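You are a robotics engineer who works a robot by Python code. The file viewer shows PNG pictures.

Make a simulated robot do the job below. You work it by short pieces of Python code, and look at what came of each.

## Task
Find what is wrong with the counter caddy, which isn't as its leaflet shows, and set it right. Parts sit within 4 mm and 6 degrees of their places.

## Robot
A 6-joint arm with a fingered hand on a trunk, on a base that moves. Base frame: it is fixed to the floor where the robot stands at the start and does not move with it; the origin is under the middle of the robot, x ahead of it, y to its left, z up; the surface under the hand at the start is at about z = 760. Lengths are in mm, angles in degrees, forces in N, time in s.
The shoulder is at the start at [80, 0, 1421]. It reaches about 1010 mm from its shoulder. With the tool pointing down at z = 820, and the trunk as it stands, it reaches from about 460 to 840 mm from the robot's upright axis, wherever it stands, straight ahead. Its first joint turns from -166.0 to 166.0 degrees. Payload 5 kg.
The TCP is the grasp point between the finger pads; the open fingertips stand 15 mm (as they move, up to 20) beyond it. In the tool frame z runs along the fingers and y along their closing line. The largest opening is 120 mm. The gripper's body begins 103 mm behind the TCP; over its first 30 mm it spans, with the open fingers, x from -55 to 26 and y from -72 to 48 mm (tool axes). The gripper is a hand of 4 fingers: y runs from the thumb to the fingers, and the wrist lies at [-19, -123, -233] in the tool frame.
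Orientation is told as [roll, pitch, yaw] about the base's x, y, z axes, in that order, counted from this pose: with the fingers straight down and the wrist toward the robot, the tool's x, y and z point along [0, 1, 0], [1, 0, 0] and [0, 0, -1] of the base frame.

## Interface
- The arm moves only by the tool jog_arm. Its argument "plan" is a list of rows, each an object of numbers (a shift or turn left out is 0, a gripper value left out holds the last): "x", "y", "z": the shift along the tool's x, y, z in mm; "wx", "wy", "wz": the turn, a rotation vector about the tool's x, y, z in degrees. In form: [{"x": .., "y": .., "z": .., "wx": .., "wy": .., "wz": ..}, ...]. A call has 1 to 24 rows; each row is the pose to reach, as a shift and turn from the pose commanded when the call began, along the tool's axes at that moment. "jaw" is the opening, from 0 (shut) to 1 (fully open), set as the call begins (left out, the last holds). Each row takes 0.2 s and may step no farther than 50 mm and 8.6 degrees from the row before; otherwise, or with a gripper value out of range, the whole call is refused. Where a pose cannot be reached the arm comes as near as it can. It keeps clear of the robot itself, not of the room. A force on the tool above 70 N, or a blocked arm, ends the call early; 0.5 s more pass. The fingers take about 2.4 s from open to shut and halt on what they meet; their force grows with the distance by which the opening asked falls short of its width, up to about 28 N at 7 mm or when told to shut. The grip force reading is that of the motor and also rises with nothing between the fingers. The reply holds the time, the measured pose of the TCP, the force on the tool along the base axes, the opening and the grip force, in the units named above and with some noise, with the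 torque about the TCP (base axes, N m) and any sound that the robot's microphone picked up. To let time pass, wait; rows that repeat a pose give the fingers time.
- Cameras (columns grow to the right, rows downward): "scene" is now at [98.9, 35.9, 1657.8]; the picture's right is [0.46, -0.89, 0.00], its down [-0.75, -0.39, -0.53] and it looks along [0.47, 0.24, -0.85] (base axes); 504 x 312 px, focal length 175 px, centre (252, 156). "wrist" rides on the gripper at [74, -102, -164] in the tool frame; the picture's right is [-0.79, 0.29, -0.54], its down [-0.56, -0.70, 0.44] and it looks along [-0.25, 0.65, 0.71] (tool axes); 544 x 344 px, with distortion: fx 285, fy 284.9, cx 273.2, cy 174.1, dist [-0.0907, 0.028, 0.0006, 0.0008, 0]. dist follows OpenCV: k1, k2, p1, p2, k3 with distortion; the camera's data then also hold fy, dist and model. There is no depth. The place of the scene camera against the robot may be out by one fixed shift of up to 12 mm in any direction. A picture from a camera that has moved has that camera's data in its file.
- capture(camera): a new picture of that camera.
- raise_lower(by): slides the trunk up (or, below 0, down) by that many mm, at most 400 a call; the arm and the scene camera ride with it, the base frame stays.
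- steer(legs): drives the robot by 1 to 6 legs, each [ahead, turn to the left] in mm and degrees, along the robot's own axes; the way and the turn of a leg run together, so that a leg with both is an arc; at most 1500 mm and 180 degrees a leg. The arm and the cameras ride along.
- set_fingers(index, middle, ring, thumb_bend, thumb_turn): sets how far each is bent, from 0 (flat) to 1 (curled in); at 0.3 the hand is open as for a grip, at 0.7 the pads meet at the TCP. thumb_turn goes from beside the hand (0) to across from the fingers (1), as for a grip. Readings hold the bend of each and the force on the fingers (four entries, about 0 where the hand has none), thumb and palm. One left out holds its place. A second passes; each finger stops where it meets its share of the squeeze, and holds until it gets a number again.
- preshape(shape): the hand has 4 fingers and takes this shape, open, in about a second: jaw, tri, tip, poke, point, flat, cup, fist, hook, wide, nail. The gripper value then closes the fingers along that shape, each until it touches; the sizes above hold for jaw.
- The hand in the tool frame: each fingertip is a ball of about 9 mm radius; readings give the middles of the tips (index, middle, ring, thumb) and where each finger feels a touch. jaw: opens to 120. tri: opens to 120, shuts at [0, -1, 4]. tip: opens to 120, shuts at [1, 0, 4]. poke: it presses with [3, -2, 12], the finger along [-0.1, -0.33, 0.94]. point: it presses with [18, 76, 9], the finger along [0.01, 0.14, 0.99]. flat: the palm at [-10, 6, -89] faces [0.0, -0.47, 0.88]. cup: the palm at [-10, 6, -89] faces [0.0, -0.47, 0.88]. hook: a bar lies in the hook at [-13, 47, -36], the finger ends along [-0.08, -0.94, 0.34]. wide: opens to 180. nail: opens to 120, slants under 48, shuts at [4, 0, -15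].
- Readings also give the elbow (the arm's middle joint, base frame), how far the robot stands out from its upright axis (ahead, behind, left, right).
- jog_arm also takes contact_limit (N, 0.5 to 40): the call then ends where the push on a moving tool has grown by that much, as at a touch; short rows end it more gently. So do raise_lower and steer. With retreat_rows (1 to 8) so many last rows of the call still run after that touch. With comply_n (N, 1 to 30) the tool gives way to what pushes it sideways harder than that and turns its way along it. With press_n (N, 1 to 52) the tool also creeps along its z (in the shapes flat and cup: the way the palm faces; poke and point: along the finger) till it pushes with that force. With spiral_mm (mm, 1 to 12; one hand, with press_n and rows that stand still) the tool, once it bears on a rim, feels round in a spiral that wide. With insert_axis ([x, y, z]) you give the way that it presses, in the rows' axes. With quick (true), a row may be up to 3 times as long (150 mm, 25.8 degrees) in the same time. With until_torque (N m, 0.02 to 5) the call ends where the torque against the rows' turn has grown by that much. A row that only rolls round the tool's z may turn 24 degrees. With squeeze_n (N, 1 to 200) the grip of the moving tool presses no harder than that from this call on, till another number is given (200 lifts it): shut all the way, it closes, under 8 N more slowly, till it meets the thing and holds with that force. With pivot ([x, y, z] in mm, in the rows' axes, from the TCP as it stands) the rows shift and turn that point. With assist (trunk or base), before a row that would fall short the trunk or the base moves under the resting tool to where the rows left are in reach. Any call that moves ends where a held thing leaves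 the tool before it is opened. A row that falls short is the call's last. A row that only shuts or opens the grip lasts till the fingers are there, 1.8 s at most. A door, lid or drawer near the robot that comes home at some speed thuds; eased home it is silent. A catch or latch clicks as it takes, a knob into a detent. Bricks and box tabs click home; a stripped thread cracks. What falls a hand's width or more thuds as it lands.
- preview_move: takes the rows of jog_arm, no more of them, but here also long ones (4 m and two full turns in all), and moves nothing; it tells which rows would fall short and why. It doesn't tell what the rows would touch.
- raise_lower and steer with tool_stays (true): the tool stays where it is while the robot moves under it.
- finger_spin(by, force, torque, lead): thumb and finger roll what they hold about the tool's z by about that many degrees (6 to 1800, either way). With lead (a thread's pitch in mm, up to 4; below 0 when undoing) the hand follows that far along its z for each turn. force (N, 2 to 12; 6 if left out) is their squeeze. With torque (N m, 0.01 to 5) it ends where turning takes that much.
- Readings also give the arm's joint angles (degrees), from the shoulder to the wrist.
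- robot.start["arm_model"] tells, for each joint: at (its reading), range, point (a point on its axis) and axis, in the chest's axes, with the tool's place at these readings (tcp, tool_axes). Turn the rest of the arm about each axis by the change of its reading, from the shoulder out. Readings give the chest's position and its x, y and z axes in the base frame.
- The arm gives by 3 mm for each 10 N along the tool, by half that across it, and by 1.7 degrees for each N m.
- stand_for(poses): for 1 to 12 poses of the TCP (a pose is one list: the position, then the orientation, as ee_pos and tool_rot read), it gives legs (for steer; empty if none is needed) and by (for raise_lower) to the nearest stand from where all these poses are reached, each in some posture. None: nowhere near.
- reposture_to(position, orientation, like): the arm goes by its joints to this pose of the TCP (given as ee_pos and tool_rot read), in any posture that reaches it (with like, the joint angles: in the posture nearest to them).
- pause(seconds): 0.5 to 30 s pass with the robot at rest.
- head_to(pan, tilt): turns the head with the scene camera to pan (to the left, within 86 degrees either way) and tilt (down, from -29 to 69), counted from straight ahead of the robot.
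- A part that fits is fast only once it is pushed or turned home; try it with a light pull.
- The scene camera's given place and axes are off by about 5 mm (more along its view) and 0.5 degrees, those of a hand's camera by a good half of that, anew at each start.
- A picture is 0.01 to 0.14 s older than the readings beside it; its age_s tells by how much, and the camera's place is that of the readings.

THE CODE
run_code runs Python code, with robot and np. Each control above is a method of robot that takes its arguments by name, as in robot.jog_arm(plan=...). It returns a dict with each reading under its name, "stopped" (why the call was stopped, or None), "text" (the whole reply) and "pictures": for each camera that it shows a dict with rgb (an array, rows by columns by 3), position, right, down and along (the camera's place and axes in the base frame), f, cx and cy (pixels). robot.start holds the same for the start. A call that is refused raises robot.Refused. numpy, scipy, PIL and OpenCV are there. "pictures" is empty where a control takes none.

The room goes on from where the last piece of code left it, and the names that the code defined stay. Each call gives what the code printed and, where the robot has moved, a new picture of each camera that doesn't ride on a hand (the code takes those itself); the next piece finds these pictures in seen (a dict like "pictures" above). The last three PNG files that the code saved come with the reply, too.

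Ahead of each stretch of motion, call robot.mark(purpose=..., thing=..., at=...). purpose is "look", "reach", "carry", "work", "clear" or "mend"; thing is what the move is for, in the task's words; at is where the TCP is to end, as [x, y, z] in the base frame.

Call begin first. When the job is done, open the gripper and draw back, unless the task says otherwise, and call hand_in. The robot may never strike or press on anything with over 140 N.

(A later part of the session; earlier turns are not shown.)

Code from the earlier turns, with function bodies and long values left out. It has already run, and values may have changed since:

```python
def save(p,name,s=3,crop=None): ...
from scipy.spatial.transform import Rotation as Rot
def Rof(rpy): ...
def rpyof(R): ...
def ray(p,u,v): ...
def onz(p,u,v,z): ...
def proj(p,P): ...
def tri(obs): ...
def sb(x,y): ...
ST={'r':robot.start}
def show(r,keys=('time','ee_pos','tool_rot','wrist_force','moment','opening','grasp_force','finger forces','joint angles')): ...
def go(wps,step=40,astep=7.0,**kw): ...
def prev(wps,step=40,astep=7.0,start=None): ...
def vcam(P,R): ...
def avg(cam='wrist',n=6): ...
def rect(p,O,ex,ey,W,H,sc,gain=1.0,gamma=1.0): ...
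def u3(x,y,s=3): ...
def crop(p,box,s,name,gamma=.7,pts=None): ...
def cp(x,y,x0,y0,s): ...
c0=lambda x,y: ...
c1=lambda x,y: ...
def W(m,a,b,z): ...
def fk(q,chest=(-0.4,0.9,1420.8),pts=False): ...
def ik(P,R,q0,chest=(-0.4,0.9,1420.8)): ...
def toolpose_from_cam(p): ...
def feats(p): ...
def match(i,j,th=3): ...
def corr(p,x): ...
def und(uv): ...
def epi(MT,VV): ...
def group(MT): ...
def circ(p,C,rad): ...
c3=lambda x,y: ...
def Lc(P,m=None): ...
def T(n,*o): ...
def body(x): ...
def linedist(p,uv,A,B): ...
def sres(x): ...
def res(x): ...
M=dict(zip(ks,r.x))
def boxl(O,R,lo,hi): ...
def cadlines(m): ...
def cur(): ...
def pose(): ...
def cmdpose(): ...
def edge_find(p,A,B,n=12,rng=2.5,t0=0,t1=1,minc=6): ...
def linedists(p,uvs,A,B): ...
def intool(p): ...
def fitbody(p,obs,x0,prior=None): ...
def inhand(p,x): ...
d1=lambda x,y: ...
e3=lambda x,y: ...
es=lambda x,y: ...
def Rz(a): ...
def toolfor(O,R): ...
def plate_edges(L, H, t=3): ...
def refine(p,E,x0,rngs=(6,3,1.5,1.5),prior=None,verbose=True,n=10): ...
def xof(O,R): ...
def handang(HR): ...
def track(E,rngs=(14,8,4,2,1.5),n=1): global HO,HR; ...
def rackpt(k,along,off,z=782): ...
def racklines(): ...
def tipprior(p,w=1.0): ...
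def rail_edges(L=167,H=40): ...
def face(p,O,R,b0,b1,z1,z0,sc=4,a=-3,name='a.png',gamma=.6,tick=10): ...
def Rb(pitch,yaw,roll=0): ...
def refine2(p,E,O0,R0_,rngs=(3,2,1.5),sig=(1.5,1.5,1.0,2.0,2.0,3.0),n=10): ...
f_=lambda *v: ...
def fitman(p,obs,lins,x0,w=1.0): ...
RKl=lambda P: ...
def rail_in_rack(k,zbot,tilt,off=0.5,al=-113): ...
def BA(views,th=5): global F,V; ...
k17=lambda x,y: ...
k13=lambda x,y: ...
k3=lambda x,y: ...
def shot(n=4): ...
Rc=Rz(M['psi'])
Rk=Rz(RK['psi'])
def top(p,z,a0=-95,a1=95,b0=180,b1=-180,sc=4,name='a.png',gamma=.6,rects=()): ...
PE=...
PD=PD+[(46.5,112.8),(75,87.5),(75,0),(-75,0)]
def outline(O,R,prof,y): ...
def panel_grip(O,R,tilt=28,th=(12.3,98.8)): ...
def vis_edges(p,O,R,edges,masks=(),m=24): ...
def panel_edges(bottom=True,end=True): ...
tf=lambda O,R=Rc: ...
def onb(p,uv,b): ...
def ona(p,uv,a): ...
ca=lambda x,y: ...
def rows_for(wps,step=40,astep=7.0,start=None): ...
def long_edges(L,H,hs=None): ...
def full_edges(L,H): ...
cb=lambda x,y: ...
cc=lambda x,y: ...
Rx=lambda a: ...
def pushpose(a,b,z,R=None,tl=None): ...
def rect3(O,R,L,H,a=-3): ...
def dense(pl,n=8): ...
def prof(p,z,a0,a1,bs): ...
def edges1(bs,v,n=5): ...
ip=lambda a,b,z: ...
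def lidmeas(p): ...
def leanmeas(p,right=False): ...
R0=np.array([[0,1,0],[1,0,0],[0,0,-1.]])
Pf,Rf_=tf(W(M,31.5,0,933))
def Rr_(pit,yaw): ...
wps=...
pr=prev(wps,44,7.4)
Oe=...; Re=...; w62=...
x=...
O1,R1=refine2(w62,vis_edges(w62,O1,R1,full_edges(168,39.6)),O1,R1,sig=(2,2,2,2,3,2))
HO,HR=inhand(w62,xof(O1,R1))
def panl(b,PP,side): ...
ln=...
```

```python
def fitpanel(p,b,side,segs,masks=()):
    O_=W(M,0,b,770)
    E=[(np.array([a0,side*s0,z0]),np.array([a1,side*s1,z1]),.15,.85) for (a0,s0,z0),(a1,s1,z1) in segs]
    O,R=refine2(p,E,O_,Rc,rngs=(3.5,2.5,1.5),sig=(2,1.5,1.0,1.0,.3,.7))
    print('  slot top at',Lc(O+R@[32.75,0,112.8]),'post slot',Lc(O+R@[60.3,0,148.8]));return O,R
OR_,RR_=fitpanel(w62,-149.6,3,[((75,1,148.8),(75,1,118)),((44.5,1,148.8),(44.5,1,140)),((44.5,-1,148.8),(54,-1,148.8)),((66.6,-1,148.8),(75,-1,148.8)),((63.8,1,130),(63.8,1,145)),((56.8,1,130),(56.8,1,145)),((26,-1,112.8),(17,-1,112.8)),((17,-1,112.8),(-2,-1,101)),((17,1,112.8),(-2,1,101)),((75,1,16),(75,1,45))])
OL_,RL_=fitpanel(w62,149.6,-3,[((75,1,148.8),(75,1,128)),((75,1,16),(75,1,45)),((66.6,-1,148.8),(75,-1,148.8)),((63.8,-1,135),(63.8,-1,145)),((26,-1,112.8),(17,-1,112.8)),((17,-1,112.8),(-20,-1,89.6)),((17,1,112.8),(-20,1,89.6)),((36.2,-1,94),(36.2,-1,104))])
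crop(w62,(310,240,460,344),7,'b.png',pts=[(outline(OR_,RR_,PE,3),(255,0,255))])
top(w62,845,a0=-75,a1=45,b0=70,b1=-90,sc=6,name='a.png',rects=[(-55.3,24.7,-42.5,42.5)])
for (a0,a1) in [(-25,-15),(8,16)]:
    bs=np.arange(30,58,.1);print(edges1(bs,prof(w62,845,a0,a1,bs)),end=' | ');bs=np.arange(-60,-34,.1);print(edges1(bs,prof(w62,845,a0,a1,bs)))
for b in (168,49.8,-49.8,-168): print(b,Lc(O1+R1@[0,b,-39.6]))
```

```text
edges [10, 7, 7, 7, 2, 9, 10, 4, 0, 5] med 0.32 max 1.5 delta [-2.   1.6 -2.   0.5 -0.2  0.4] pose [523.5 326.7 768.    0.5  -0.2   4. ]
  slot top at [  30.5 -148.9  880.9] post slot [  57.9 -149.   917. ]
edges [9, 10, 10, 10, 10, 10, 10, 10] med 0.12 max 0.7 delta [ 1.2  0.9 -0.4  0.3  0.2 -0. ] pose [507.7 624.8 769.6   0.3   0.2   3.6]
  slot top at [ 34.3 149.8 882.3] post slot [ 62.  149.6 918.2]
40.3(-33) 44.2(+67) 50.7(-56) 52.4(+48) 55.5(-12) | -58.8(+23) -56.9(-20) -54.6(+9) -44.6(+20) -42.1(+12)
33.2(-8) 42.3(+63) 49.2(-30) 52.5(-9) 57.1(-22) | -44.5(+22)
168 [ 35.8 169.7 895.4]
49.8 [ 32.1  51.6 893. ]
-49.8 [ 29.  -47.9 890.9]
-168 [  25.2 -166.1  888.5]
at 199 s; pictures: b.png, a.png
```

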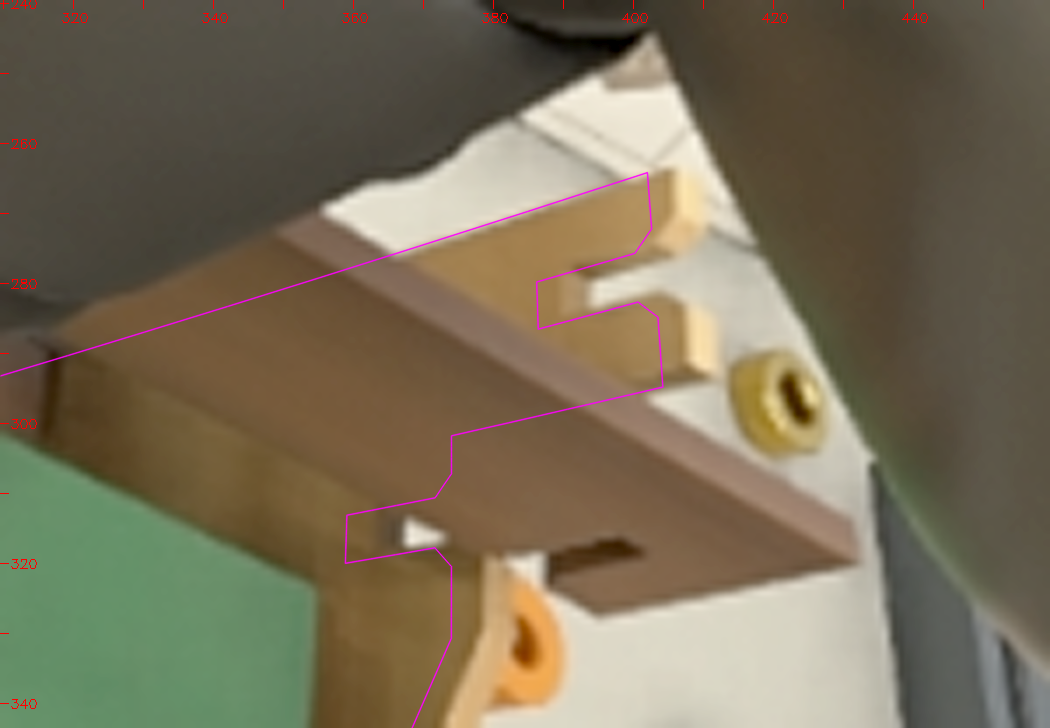

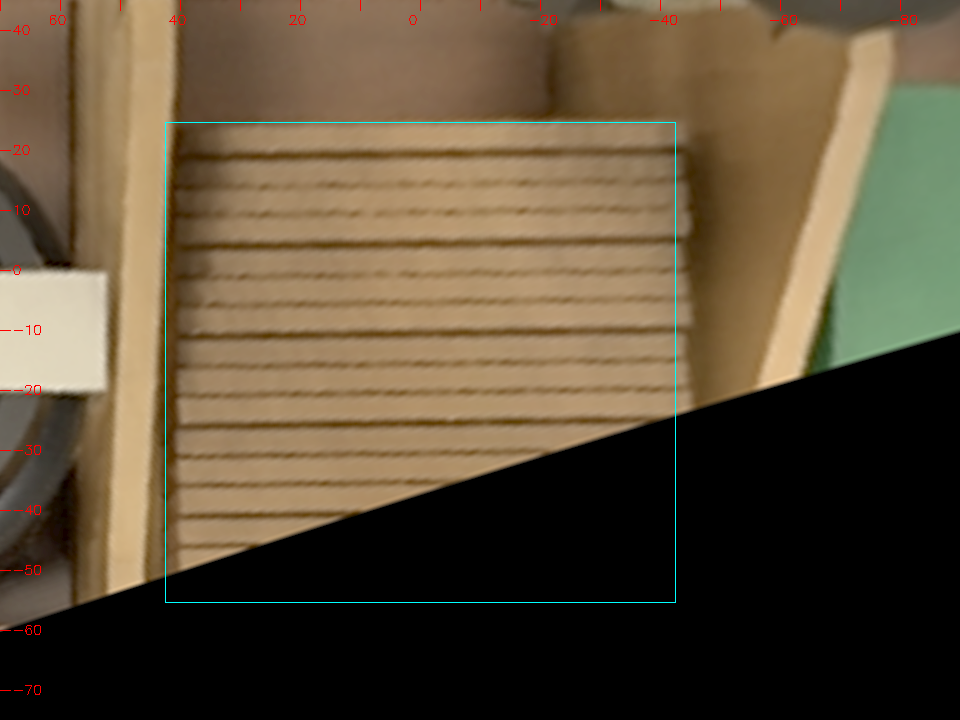

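```python
Rtg=Rc@Rz(-0.5)
Pf,Rf_=tf(W(M,32.8,0,926.5),Rtg);print(Pf,rpyof(Rf_))
r=go([(Pf,Rf_)],step=4,astep=1.5,contact_limit=4)
def railfit(p,L=168,H=39.6):
    Oe,Re=p['P']+p['R']@HO,p['R']@HR
    O1,R1=refine2(p,vis_edges(p,Oe,Re,full_edges(L,H)),Oe,Re,rngs=(3,2,1.5),sig=(2,2,2,2,3,2))
    print(Lc(O1),Rot.from_matrix(Rc.T@R1).as_rotvec(degrees=True),[Lc(O1+R1@[0,b,-H]) for b in (149.6,-149.6)])
    return O1,R1
w63=shot();O1,R1=railfit(w63);print(r['fingertips'],r.get('touch'))
ln=[(dense(rect3(O1,R1,168,39.6)),(0,255,255)),(dense(panl(149.6,PE,-3),3),(255,0,255)),(dense(panl(49.8,PD,3),3),(255,0,255)),(dense(panl(-149.6,PE,3),3),(255,0,255))]
crop(w63,(0,70,230,270),5,'a.png',pts=ln)
crop(w63,(310,240,460,344),7,'b.png',pts=ln)
```

```text
[549.1 476.4 917.6] [ 1.6 -5.2  1.1]
stopped: None | time=199.7 ee_pos=[547.9, 475.6, 916.2] tool_rot=[1.8, -5.5, 1.0] wrist_force=[-0.5, -0.2, 0.1] moment=[0.02, -0.01, 0.02] opening=1.3 grasp_force=11.9 finger forces=[6.8, 4.4, 0.1, 0.0, 11.2, 0.0] joint angles=[-54.1, 26.5, 0.0, 80.4, -32.3, -78.9, 51.8]
edges [10, 8, 10, 9, 10, 10, 8, 10] med 0.05 max 0.5 delta [-0.3 -0.6  0.4  0.2 -0.2  0.2] pose [546.6 477.  925.3   0.3  -0.5   3.4]
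[ 30.7   0.5 925.3] [ 0.3 -0.5 -0.2] [array([ 31.6, 150.3, 886.5]), array([  30.4, -148.9,  884.9])]
[[11.1, 7.9, 5.7], [-11.2, 9.0, 6.0], [-33.5, -4.8, -77.3], [1.4, -10.8, 2.9]] [[10.7, 1.5, 4.7], [-10.6, 2.3, 4.1], None, [0.6, -4.0, 3.7]]
at 200 s; pictures: scene, a.png, b.png
```

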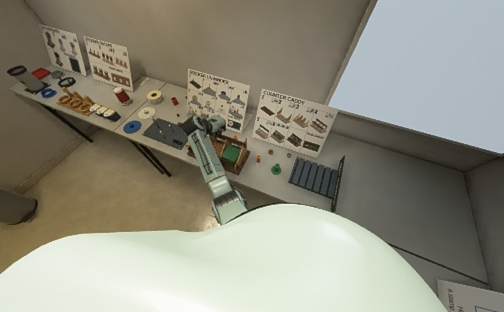

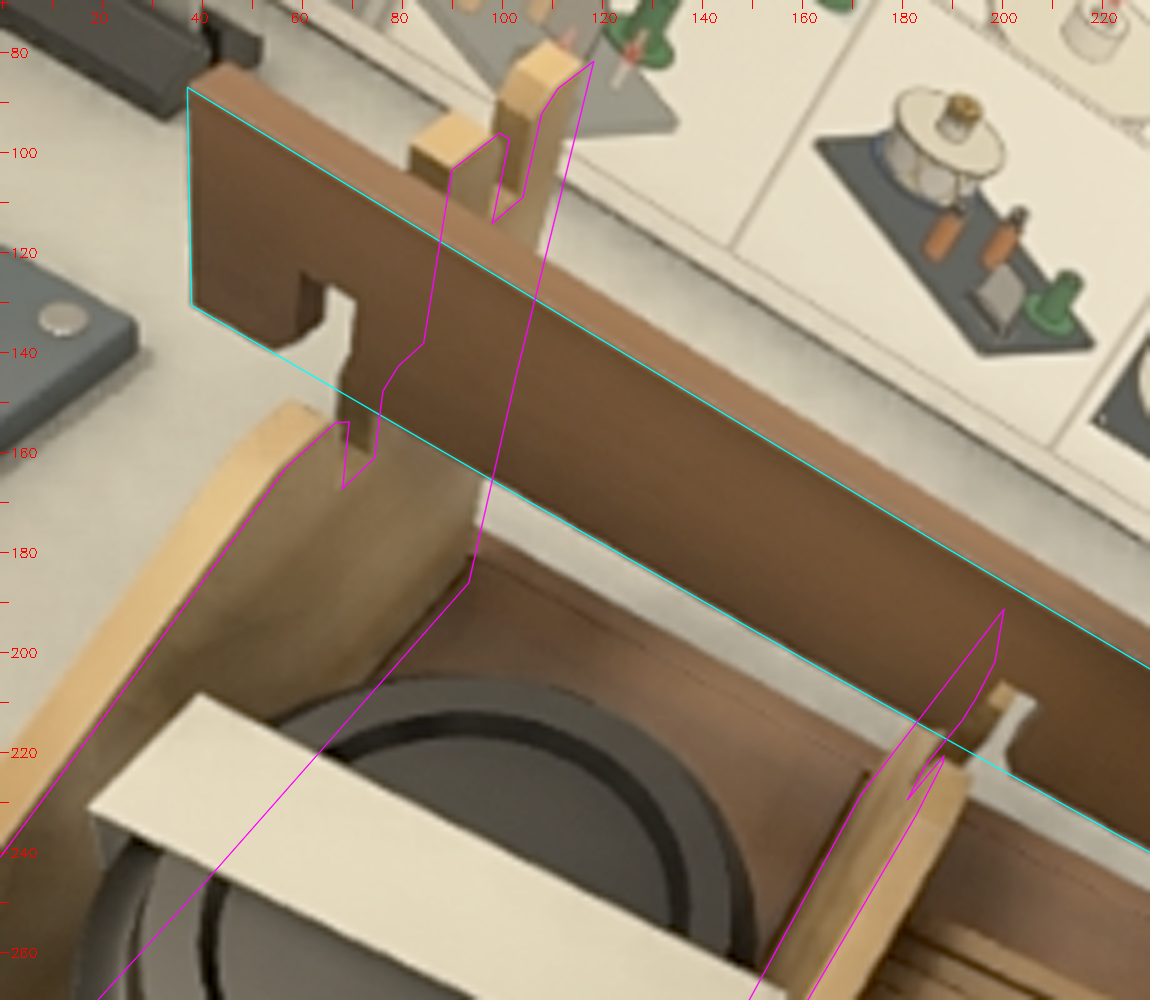

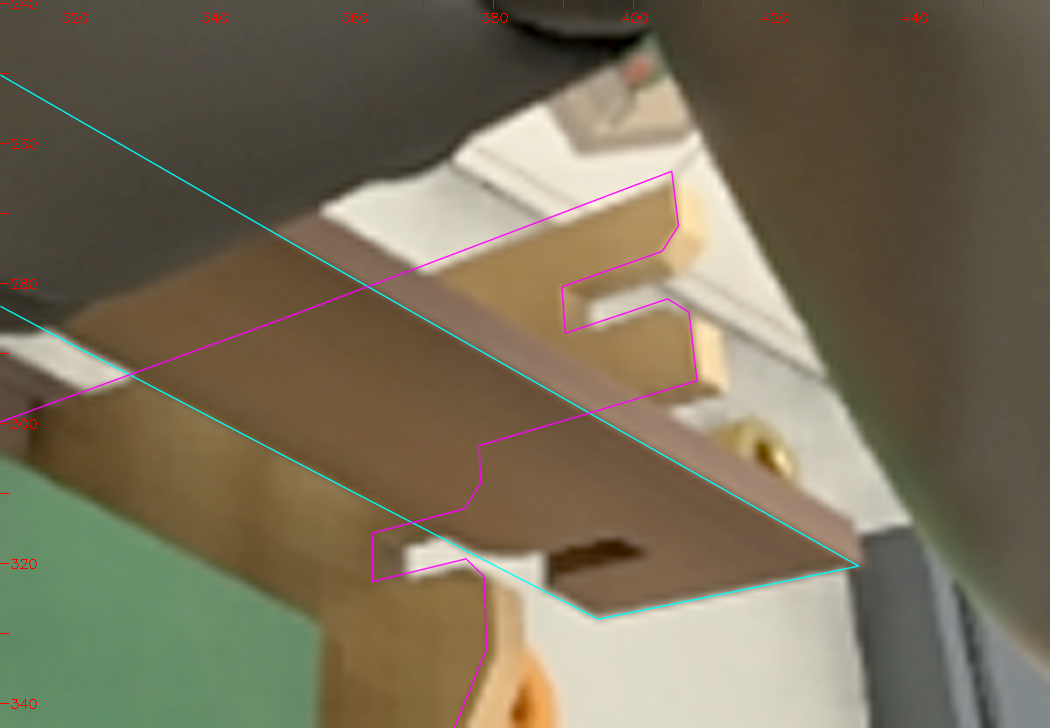

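```python
P,R=cur()
dA=Rc@np.array([1.5,0.2,0])
r=go([(P+dA+[0,0,-1],R),(P+dA+[0,0,-45],R)],step=5,contact_limit=5)
w64=shot();O1,R1=railfit(w64);print(r['fingertips'],r.get('touch'))
ln=[(dense(rect3(W(M,32.8,0,883),Rc,168,39.6)),(0,255,255))]
crop(w64,(0,40,250,270),4,'a.png',pts=ln)
crop(w64,(310,240,480,344),6,'b.png',pts=ln)
```

```text
stopped: None | time=202.2 ee_pos=[550.9, 478.2, 873.5] tool_rot=[1.8, -5.4, 1.1] wrist_force=[0.3, -0.3, 3.2] moment=[0.01, 0.03, 0.01] opening=0.1 grasp_force=12.3 finger forces=[6.8, 5.3, 0.0, 0.0, 12.2, 0.0] joint angles=[-53.9, 26.0, 0.0, 74.0, -33.2, -72.9, 55.5]
edges [10, 8, 10, 9, 9, 3, 1, 10] med 0.06 max 1.3 delta [-0.7 -0.7  0.1 -0.3 -1.2  0.4] pose [549.4 477.3 882.6  -0.1  -1.5   3.7]
[ 33.4   0.6 882.6] [-0.1 -1.5  0. ] [array([ 34.4, 150.2, 842.7]), array([  34.5, -149. ,  843.3])]
[[11.1, 7.9, 5.7], [-11.2, 9.0, 6.0], [-33.5, -4.8, -77.3], [0.4, -10.8, 4.3]] [[10.9, 2.5, 5.3], [-10.9, 2.0, 4.0], None, [0.8, -3.8, 3.8]]
at 202 s; pictures: scene, a.png, b.png
```

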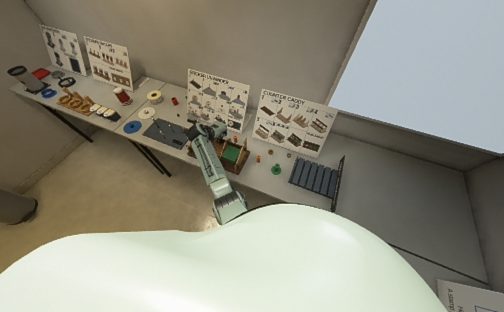

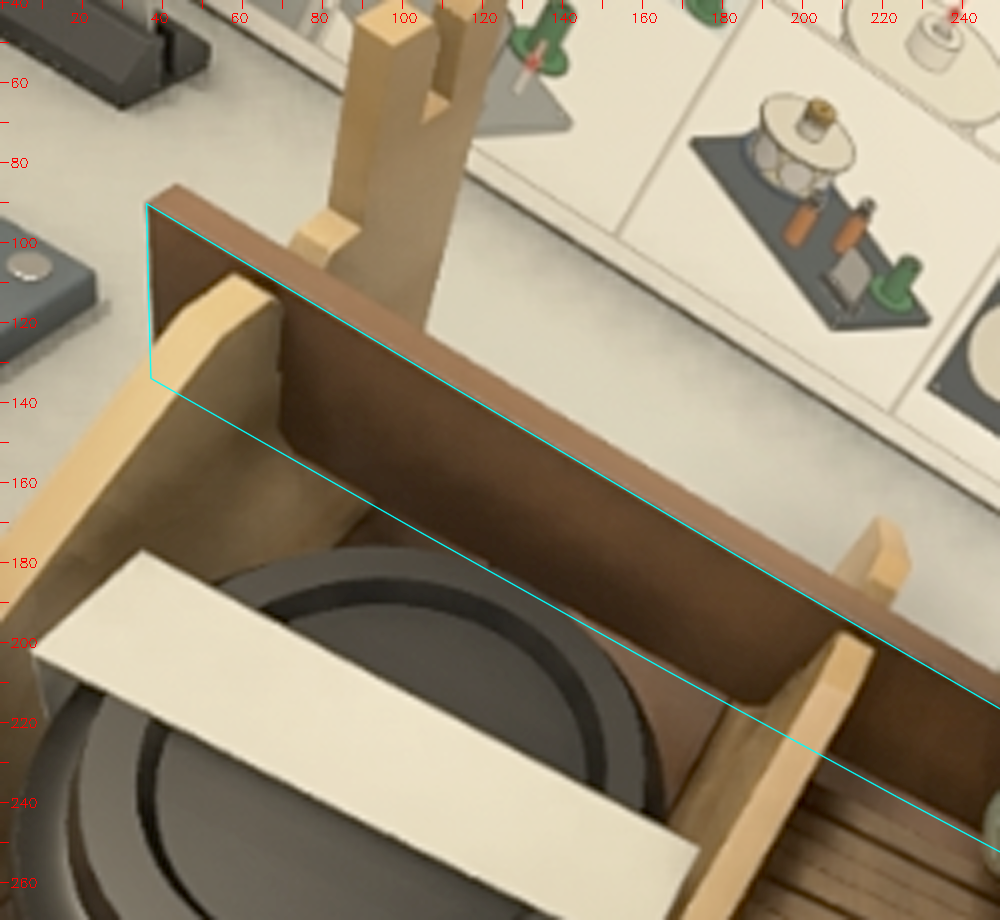

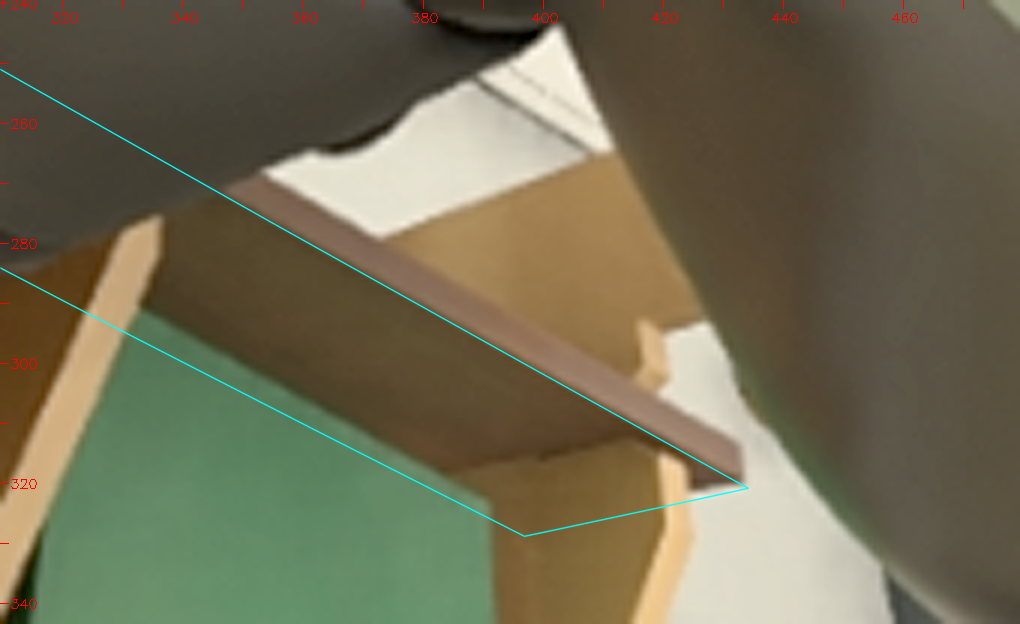

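```python
P,R=cur()
robot.mark(purpose='clear',thing='back rail',at=[float(v) for v in P+[-3,0,45]])
r=go([(P+[0,0,0.5],R),(P+[0,0,20],R),(P+[-3,0,48],R)],step=30,jaw=0.22)
w65=shot()
O_=W(M,32.8,0,883);Of,Rf=refine2(w65,vis_edges(w65,O_,Rc,full_edges(168,39.6)[:6]),O_,Rc);print(Lc(Of),Rot.from_matrix(Rc.T@Rf).as_rotvec(degrees=True))
Rg=Rof([0,-3,-86.3]);Os=np.array([635,-199,824.])
robot.mark(purpose='reach',thing='sign',at=[float(v) for v in Os-[0,0,12]])
wps=[((530,420,946),Rb(-3,-2)),((520,300,948),Rb(-3,-10)),((535,160,935),Rb(-3,-30)),((570,20,915),Rb(-3,-55)),((612,-120,888),Rb(-2,-78)),(Os+[0,0,34],Rg)]
print(len(rows_for(wps,44,7.4)))
pr=prev(wps,44,7.4)
if 'every row is in reach' in pr['text']:
    r=go(wps,44,7.4)
    w66=shot();crop(w66,(0,0,544,344),2,'b.png')
crop(w65,(0,0,544,344),2,'a.png')
```

```text
stopped: None | time=204.5 ee_pos=[546.7, 479.0, 921.4] tool_rot=[1.8, -5.5, 1.0] wrist_force=[-0.2, -0.6, 0.3] moment=[0.02, -0.03, 0.02] opening=23.9 grasp_force=0.1 finger forces=[0.0, 0.0, 0.0, 0.1, 0.0, 0.0] joint angles=[-54.3, 26.6, 0.0, 81.0, -32.4, -79.6, 51.6]
edges [8, 8, 10, 9, 10, 5] med 0.06 max 1.0 delta [ 0.9  0.6  0.4  0.4 -0.2  0.1] pose [549.6 477.3 883.4   0.4  -0.2   3.7]
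[ 33.7   0.6 883.4] [ 0.4 -0.2  0.1]
19
every row is in reach
fingertips at the last pose, as now bent (base frame): [[649.0, -224.0, 854.0], [627.0, -225.0, 854.0], [603.0, -193.0, 922.0], [635.0, -179.0, 852.0]]
stopped: None | time=209.4 ee_pos=[638.5, -205.8, 854.1] tool_rot=[0.0, -3.3, -86.1] wrist_force=[-0.2, -0.2, 0.6] moment=[0.01, 0.03, 0.03] opening=23.9 grasp_force=0.0 finger forces=[0.0, 0.1, 0.0, 0.0, 0.0, 0.1] joint angles=[7.6, 22.8, 0.0, 76.9, -39.4, -90.2, 75.1]
at 209 s; pictures: scene, b.png, a.png
```

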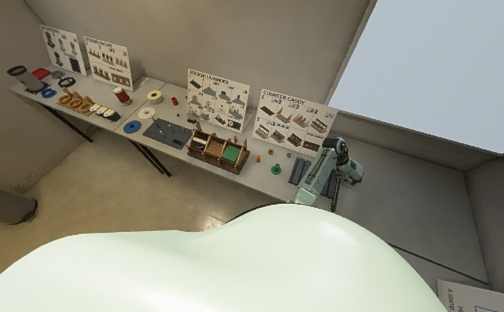

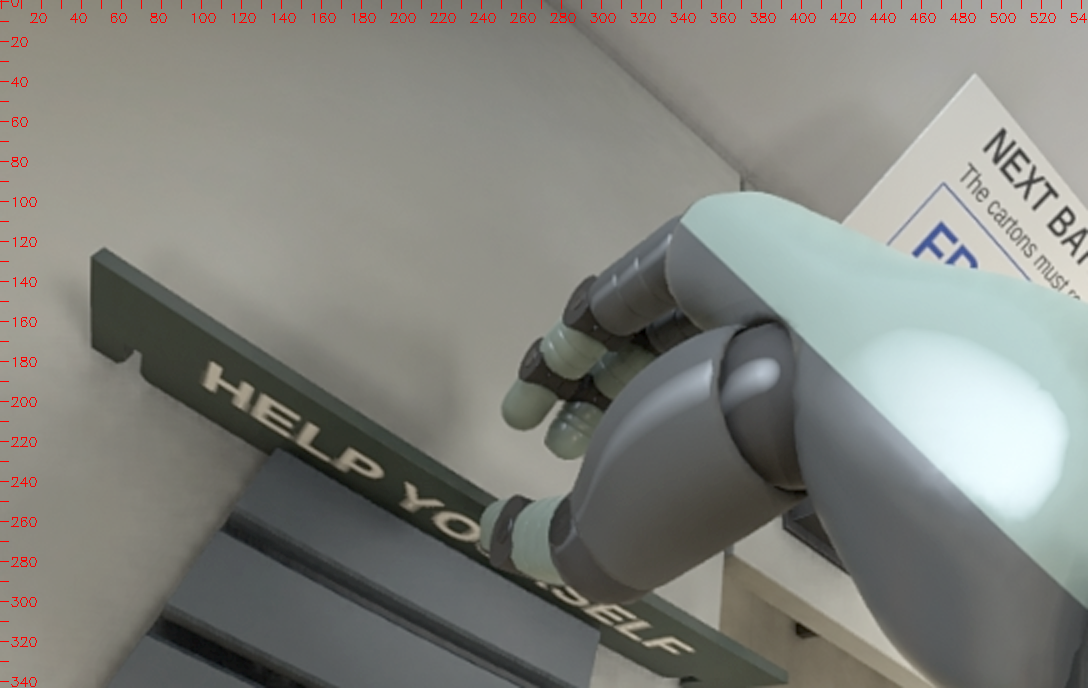

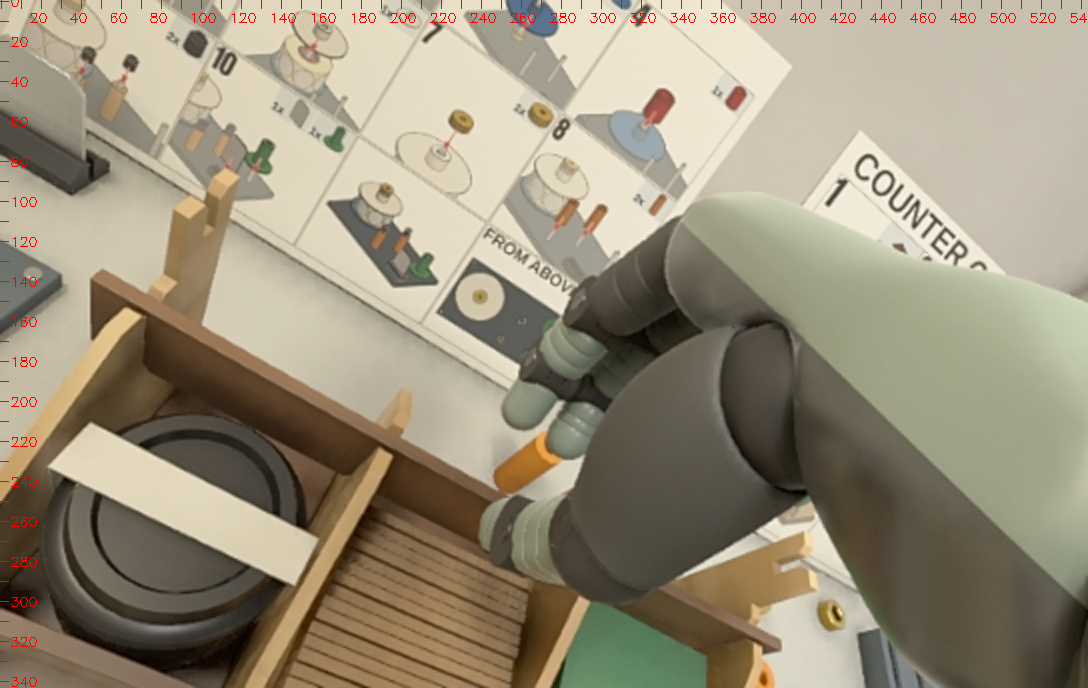

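```python
Rs0=Rk@Rz(-90)
x=fitbody(w66,[((45.3,128),(-3,168,0)),((52,123.3),(3,168,0)),((45.3,172.5),(-3,168,-60)),((393.5,341.5),(-3,-168,0))],xof(Os,Rs0),prior=lambda O,R:np.r_[(R.T@(O-Os))*[.2,.1,.5],Rot.from_matrix(Rs0.T@R).as_rotvec(degrees=True)*.5])
O1,R1=body(x)
Eg=vis_edges(w66,O1,R1,[((3,168,0),(3,0,0)),((3,0,0),(3,-168,0)),((-3,168,0),(-3,0,0)),((-3,0,0),(-3,-168,0)),((-3,168,0),(-3,168,-60)),((3,168,0),(-3,168,0)),((-3,140,-60),(-3,95,-60)),((-3,-100,-60),(-3,-140,-60)),((-3,-168,0),(-3,-168,-30))])
Osg,Rsg=refine2(w66,Eg,O1,R1,sig=(2,2,2,1,2,1))
print(RKl(Osg),Rot.from_matrix(Rs0.T@Rsg).as_rotvec(degrees=True))
crop(w66,(20,100,420,344),3,'a.png',pts=[(dense(rect3(Osg,Rsg,168,60)),(0,255,255)),(dense(rect3(Osg,Rsg,168,0,3)),(255,255,0))])
print(w66['P'],cmdpose()[0])
```

```text
fit [ 634.6 -200.   824.1    0.1    0.   -86.4] res [-0.2  0.1  0.2 -0.2  0.1  0.1 -0.   0.   0.2 -0.   0.1  0.   0.  -0.1]
edges [10, 10, 10, 9, 10, 10, 10, 10] med 0.08 max 0.5 delta [-0.3  0.5  0.2 -0.2  0.5 -0.2] pose [ 635.  -199.7  824.3   -0.2    0.5  -86.5]
[ -1.   -0.  824.3] [-0.2  0.5 -0.3]
[ 639.2 -205.4  854.9] [ 636.3 -202.6  857.4]
at 209 s; pictures: scene, a.png
```

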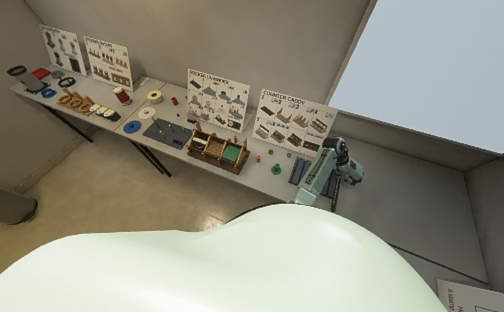

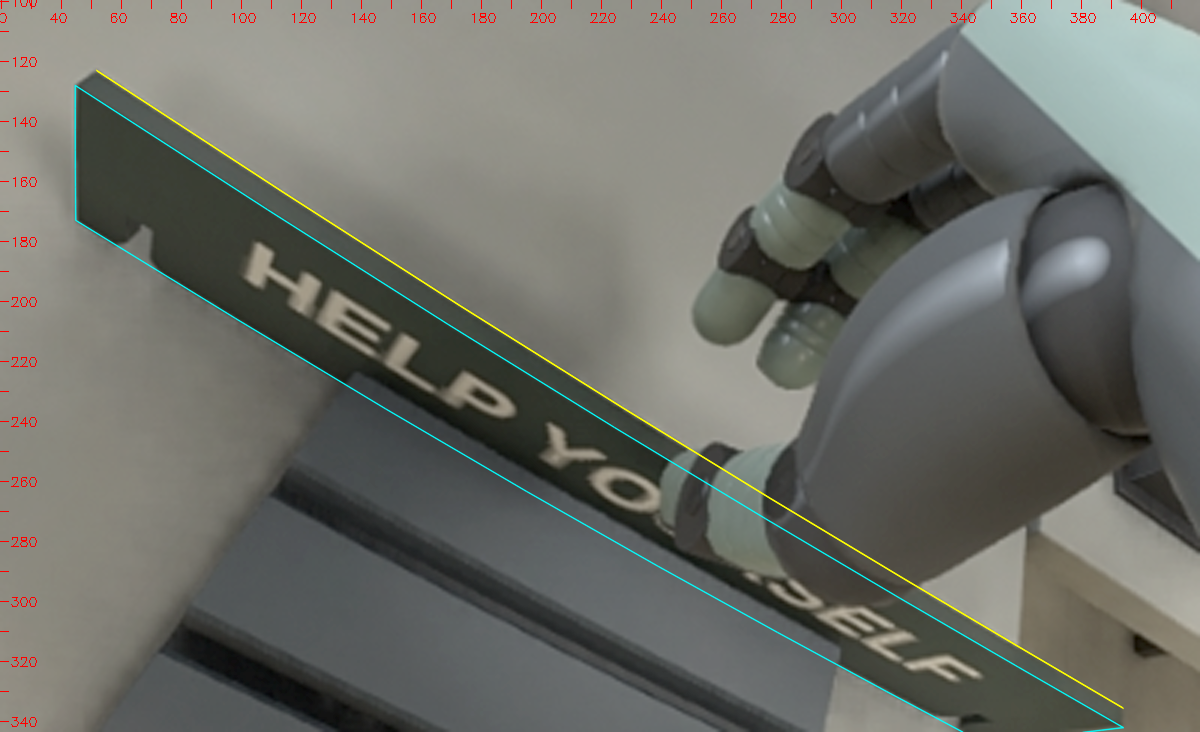

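```python
Pg=Osg+Rsg@[0,0,-12];Rg=Rof([0,-3,-86.5])
Pc_,Rc_=cmdpose();P,R=cur();st=(Pc_*.7+P*.3,Rc_)
rows=rows_for([(Pg+[0,0,24],Rg),(Pg,Rg)],12,7,start=st)
r=robot.jog_arm(plan=rows,contact_limit=6);ST['r']=r;show(r)
w67=shot();P,R=w67['P'],w67['R']
Eg=vis_edges(w67,Osg,Rsg,full_edges(168,60)[:6]+[((-3,140,-60),(-3,95,-60)),((-3,-100,-60),(-3,-140,-60))])
Osg,Rsg=refine2(w67,Eg,Osg,Rsg,sig=(2,2,2,1,2,1))
print(P,rpyof(R),Rsg.T@(P-Osg),cmdpose()[0])
crop(w67,(0,40,460,344),2,'a.png',pts=[(dense(rect3(Osg,Rsg,168,60)),(0,255,255))])
```

```text
stopped: None | time=212.2 ee_pos=[633.7, -201.4, 814.3] tool_rot=[0.0, -3.3, -86.1] wrist_force=[-0.2, 0.8, 0.1] moment=[-0.03, -0.02, -0.01] opening=23.9 grasp_force=0.0 finger forces=[0.0, 0.0, 0.0, 0.0, 0.0, 0.0] joint angles=[7.2, 22.0, 0.0, 71.5, -39.5, -85.6, 79.3]
edges [10, 7, 10, 9, 10, 10, 10, 10] med 0.09 max 0.6 delta [ 0.8 -1.6 -0.2  0.2  0.2  0.1] pose [ 633.5 -200.6  824.1    0.     0.7  -86.5]
[ 634.3 -201.7  815.7] [  0.   -3.3 -86.2] [ 1.3  0.7 -8.4] [ 633.6 -198.5  812.9]
at 212 s; pictures: scene, a.png
```

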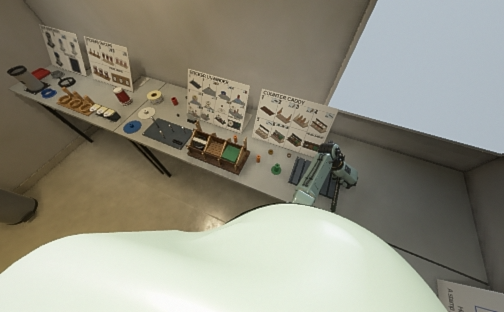

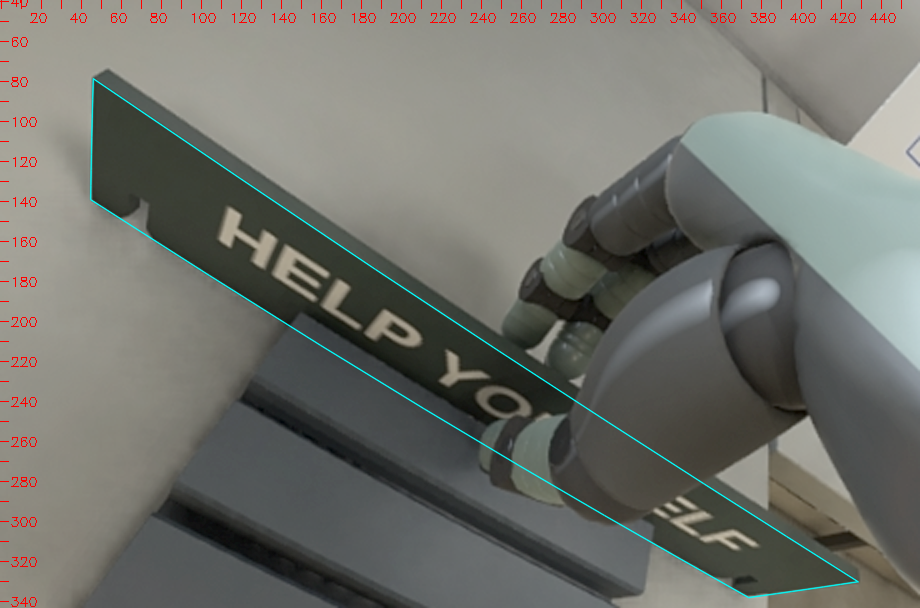

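```python
r=robot.jog_arm(plan=[{'z':3.5},{'z':3.5}],jaw=0,squeeze_n=12);ST['r']=r;show(r);print(r['fingertips'],r.get('touch'))
wq=shot()
if r['grasp_force']>8:
    robot.mark(purpose='carry',thing='sign',at=[float(v) for v in W(M,60.5,0,927)])
    P,R=cur()
    r=go([(P+[0,0,12],R),(P+[0,0,45],R)],step=12,astep=2)
    print(r['fingertips'],r.get('touch'))
w68=shot()
HO,HR=inhand(wq,xof(Osg,Rsg));print(HO,handang(HR))
Oe,Re=w68['P']+w68['R']@HO,w68['R']@HR
crop(w68,(0,0,544,344),2,'a.png',pts=[(dense(rect3(Oe,Re,168,60)),(0,255,255))])
```

```text
stopped: None | time=213.1 ee_pos=[634.0, -200.3, 809.9] tool_rot=[0.0, -3.3, -86.1] wrist_force=[0.7, 0.5, 0.6] moment=[-0.02, -0.03, 0.01] opening=1.4 grasp_force=0.7 finger forces=[1.4, 0.5, 0.0, 0.0, 1.8, 0.0] joint angles=[7.1, 22.0, 0.0, 70.9, -39.6, -85.2, 79.8]
[[10.4, 9.3, 6.4], [-11.1, 9.4, 5.6], [-33.0, -7.8, -65.0], [0.1, -12.8, 3.8]] [[11.8, 1.7, 5.2], [-11.2, 2.2, 5.0], None, [0.0, -3.6, 3.7]]
[ -1.    1.9 -12.4] [-0.2  4.1 -0.3]
at 213 s; pictures: scene, a.png
```

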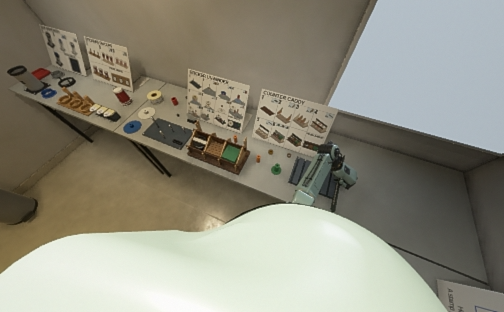

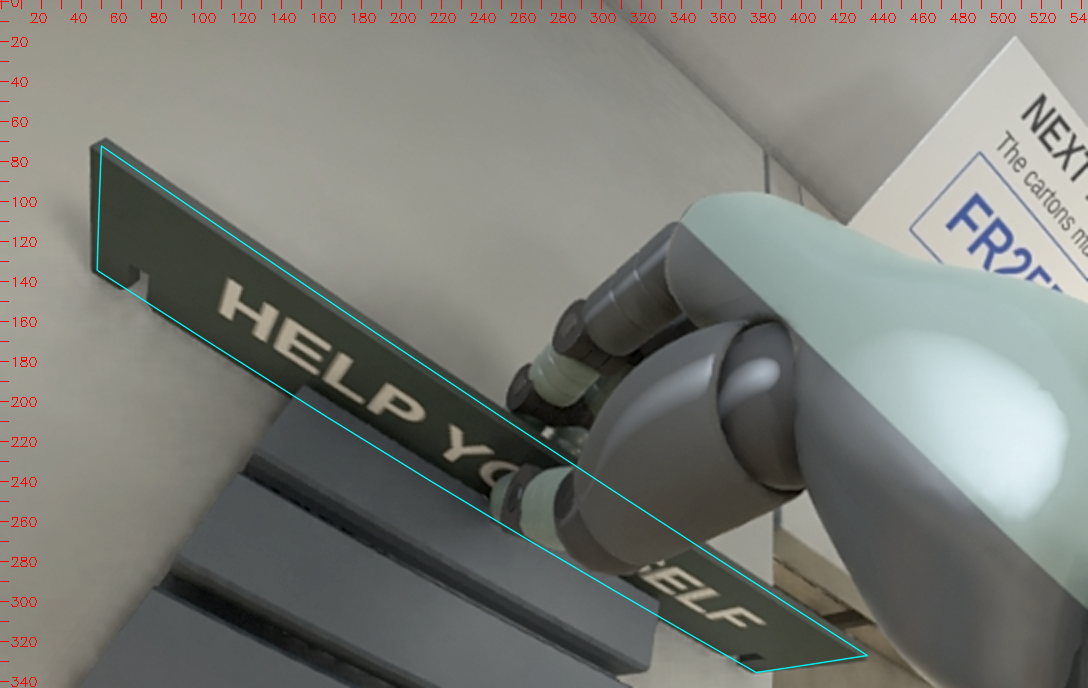

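```python
r=robot.pause(seconds=0.5);ST['r']=r;show(r);print(r['fingertips'],r.get('touch'))
wq=shot()
Eg=vis_edges(wq,Osg,Rsg,full_edges(168,60)[:6]+[((-3,140,-60),(-3,95,-60)),((-3,-100,-60),(-3,-140,-60))])
Osg,Rsg=refine2(wq,Eg,Osg,Rsg,rngs=(5,3,2,1.5),sig=(2,2,2,1,2,1))
if r['grasp_force']>8:
    robot.mark(purpose='carry',thing='sign',at=[float(v) for v in W(M,60.5,0,927)])
    P,R=cur()
    r=go([(P+[0,0,12],R),(P+[0,0,45],R)],step=12,astep=2)
    print(r['fingertips'],r.get('touch'))
w68=shot()
HO,HR=inhand(wq,xof(Osg,Rsg));print(HO,handang(HR))
Oe,Re=w68['P']+w68['R']@HO,w68['R']@HR
crop(w68,(0,0,544,344),2,'a.png',pts=[(dense(rect3(Oe,Re,168,60)),(0,255,255))])
```

```text
stopped: None | time=213.6 ee_pos=[632.7, -200.4, 810.5] tool_rot=[0.0, -3.3, -86.1] wrist_force=[0.1, 0.3, -0.1] moment=[0.0, 0.02, -0.04] opening=3.7 grasp_force=11.6 finger forces=[6.3, 3.6, 0.0, 0.0, 9.6, 0.0] joint angles=[7.1, 22.0, 0.0, 70.9, -39.6, -85.2, 79.8]
[[12.1, 8.7, 4.7], [-12.8, 8.7, 4.6], [-32.7, -8.2, -68.7], [0.5, -12.2, 3.1]] [[12.1, 2.1, 3.5], [-12.8, 2.6, 3.9], None, [0.1, -4.6, 3.2]]
edges [0, 9, 6, 9, 2, 10, 0, 10] med 0.31 max 1.3 delta [ 1.  -1.8 -2.3  0.8  0.4 -0.1] pose [ 631.7 -201.7  821.8    0.8    1.1  -86.5]
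stopped: None | time=214.9 ee_pos=[633.8, -197.3, 855.7] tool_rot=[-0.1, -3.0, -86.4] wrist_force=[0.1, -0.1, -0.9] moment=[0.02, -0.03, 0.0] opening=2.6 grasp_force=12.0 finger forces=[6.5, 5.1, 0.1, 0.0, 11.4, 0.0] joint angles=[7.0, 22.0, 0.0, 78.6, -39.2, -91.5, 75.2]
[[10.2, 7.5, 4.4], [-12.8, 8.7, 4.6], [-33.4, -4.7, -78.2], [0.5, -12.2, 3.1]] [[10.5, 0.6, 3.8], [-12.9, 1.8, 3.3], None, [0.6, -3.1, 4.2]]
[ -2.4   2.9 -12. ] [ 0.7  4.3 -0.3]
at 215 s; pictures: scene, a.png
```

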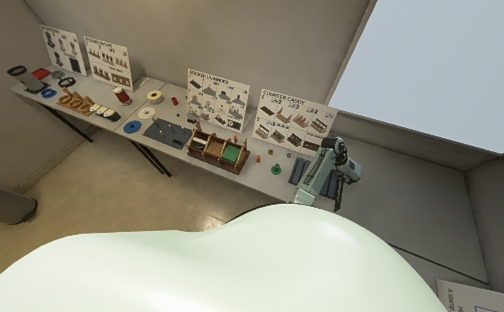

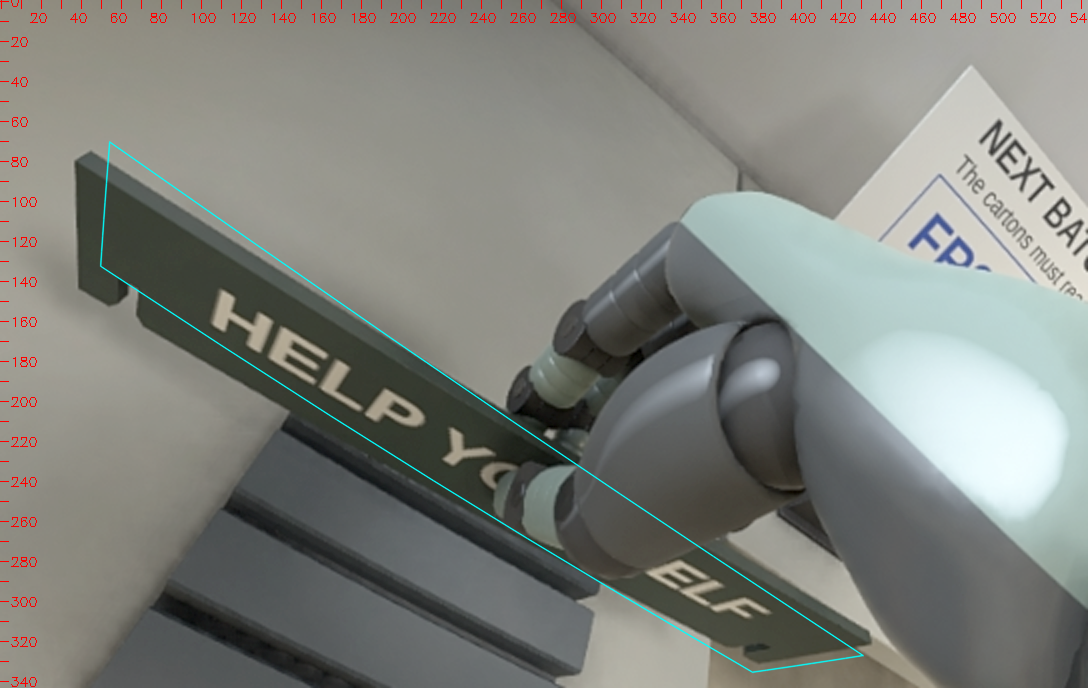

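```python
x=fitbody(w68,[((37,80),(-3,168,0)),((45,75),(3,168,0)),((39,143.5),(-3,168,-60)),((435,321.5),(-3,-168,0)),((378.5,331.5),(-3,-168,-60))],xof(Oe,Re@Rz(3)),prior=lambda O,R:(R.T@(O-Oe))*[.2,.1,.3])
O1,R1=body(x)
O1,R1=refine2(w68,vis_edges(w68,O1,R1,full_edges(168,60)),O1,R1,sig=(2,2,2,2,3,2))
HO,HR=inhand(w68,xof(O1,R1));print(HO,handang(HR))
crop(w68,(0,40,460,344),2,'a.png',pts=[(dense(rect3(O1,R1,168,60)),(0,255,255))])
Pf,Rf_=tf(W(M,60.3,0,991));print(Pf,rpyof(Rf_))
wps=[((612,-130,890),Rr_(-3,-78)),((580,-10,935),Rr_(-5,-50)),((560,110,975),Rr_(-5,-22)),((555,230,992),Rr_(-3,0)),((565,380,994),Rr_(-1,3.65)),(Pf+[-2,-10,10],Rf_),(Pf,Rf_,15)]
print(len(rows_for(wps,44,7.4)))
pr=prev(wps,44,7.4)
```

```text
fit [ 635.7 -196.8  869.2   -0.9    1.4  -84.9] res [-0.1  0.1  0.3  0.3 -0.3 -0.6 -0.6 -0.   1.   0.  -0.5  0.3  0.1]
edges [10, 9, 10, 9, 10, 10, 10, 7] med 0.1 max 0.9 delta [-0.2 -0.8  0.3  0.2  0.3  0.2] pose [ 634.9 -196.7  869.5   -0.7    1.8  -84.7]
[  0.    0.  -12.8] [-0.8  4.7  1.8]
[577.3 478.6 978.2] [ 0.9 -4.7  1.8]
21
every row is in reach
fingertips at the last pose, as now bent (base frame): [[585.0, 489.0, 972.0], [587.0, 466.0, 972.0], [567.0, 443.0, 1053.0], [565.0, 477.0, 972.0]]
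at 215 s; pictures: scene, a.png
```

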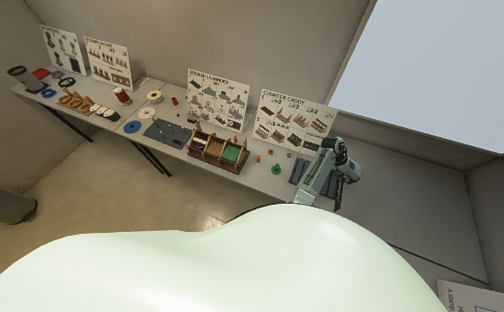

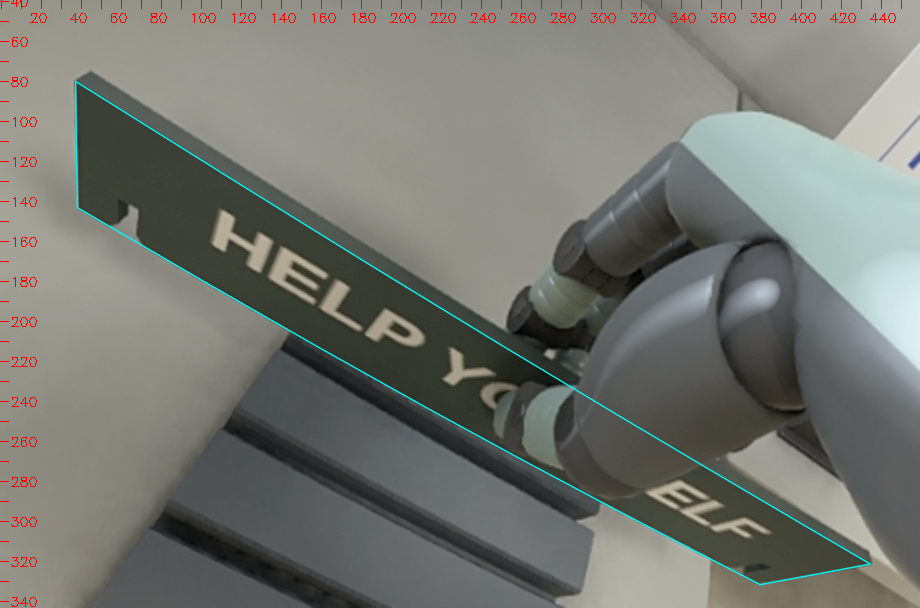

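```python
wps=[((590,-135,888),Rr_(-3,-80)),((553,-20,932),Rr_(-5,-54)),((548,110,975),Rr_(-5,-22)),((553,230,992),Rr_(-3,0)),((565,380,994),Rr_(-1,3.65)),(Pf+[-2,-10,10],Rf_),(Pf,Rf_,15)]
print(len(rows_for(wps,44,7.4)))
pr=prev(wps,44,7.4)
if 'every row is in reach' in pr['text']:
    r=go(wps,44,7.4)
    print(r['fingertips'],r.get('touch'))
    w69=shot()
    O1,R1=railfit(w69,168,60)
    crop(w69,(0,0,544,344),2,'a.png',pts=[(dense(rect3(O1,R1,168,60)),(0,255,255))])
```

```text
22
every row is in reach
fingertips at the last pose, as now bent (base frame): [[585.0, 489.0, 972.0], [587.0, 466.0, 972.0], [567.0, 443.0, 1053.0], [565.0, 477.0, 972.0]]
stopped: None | time=219.8 ee_pos=[578.4, 475.9, 978.1] tool_rot=[0.9, -4.6, 1.7] wrist_force=[-0.6, -0.5, -0.2] moment=[0.02, -0.04, 0.01] opening=2.6 grasp_force=12.3 finger forces=[6.6, 4.9, 0.0, 0.0, 11.7, 0.0] joint angles=[-51.6, 32.0, 0.0, 82.3, -30.2, -84.6, 44.9]
[[10.7, 7.0, 4.9], [-12.8, 8.7, 4.6], [-33.4, -4.7, -78.2], [-1.4, -12.0, 3.0]] [[11.2, 0.3, 3.6], [-12.5, 1.9, 4.0], None, [-0.3, -3.6, 4.0]]
edges [10, 10, 10, 9, 10, 10, 10, 10] med 0.09 max 0.9 delta [-0.  -0.3 -0.2  0.5  0.   1.3] pose [577.2 476.6 991.7   0.4  -0.1   4.8]
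[ 61.1  -1.9 991.7] [ 0.4 -0.1  1.1] [array([ 58.3, 148.2, 932.9]), array([  64.1, -151. ,  930.6])]
at 220 s; pictures: scene, a.png
```

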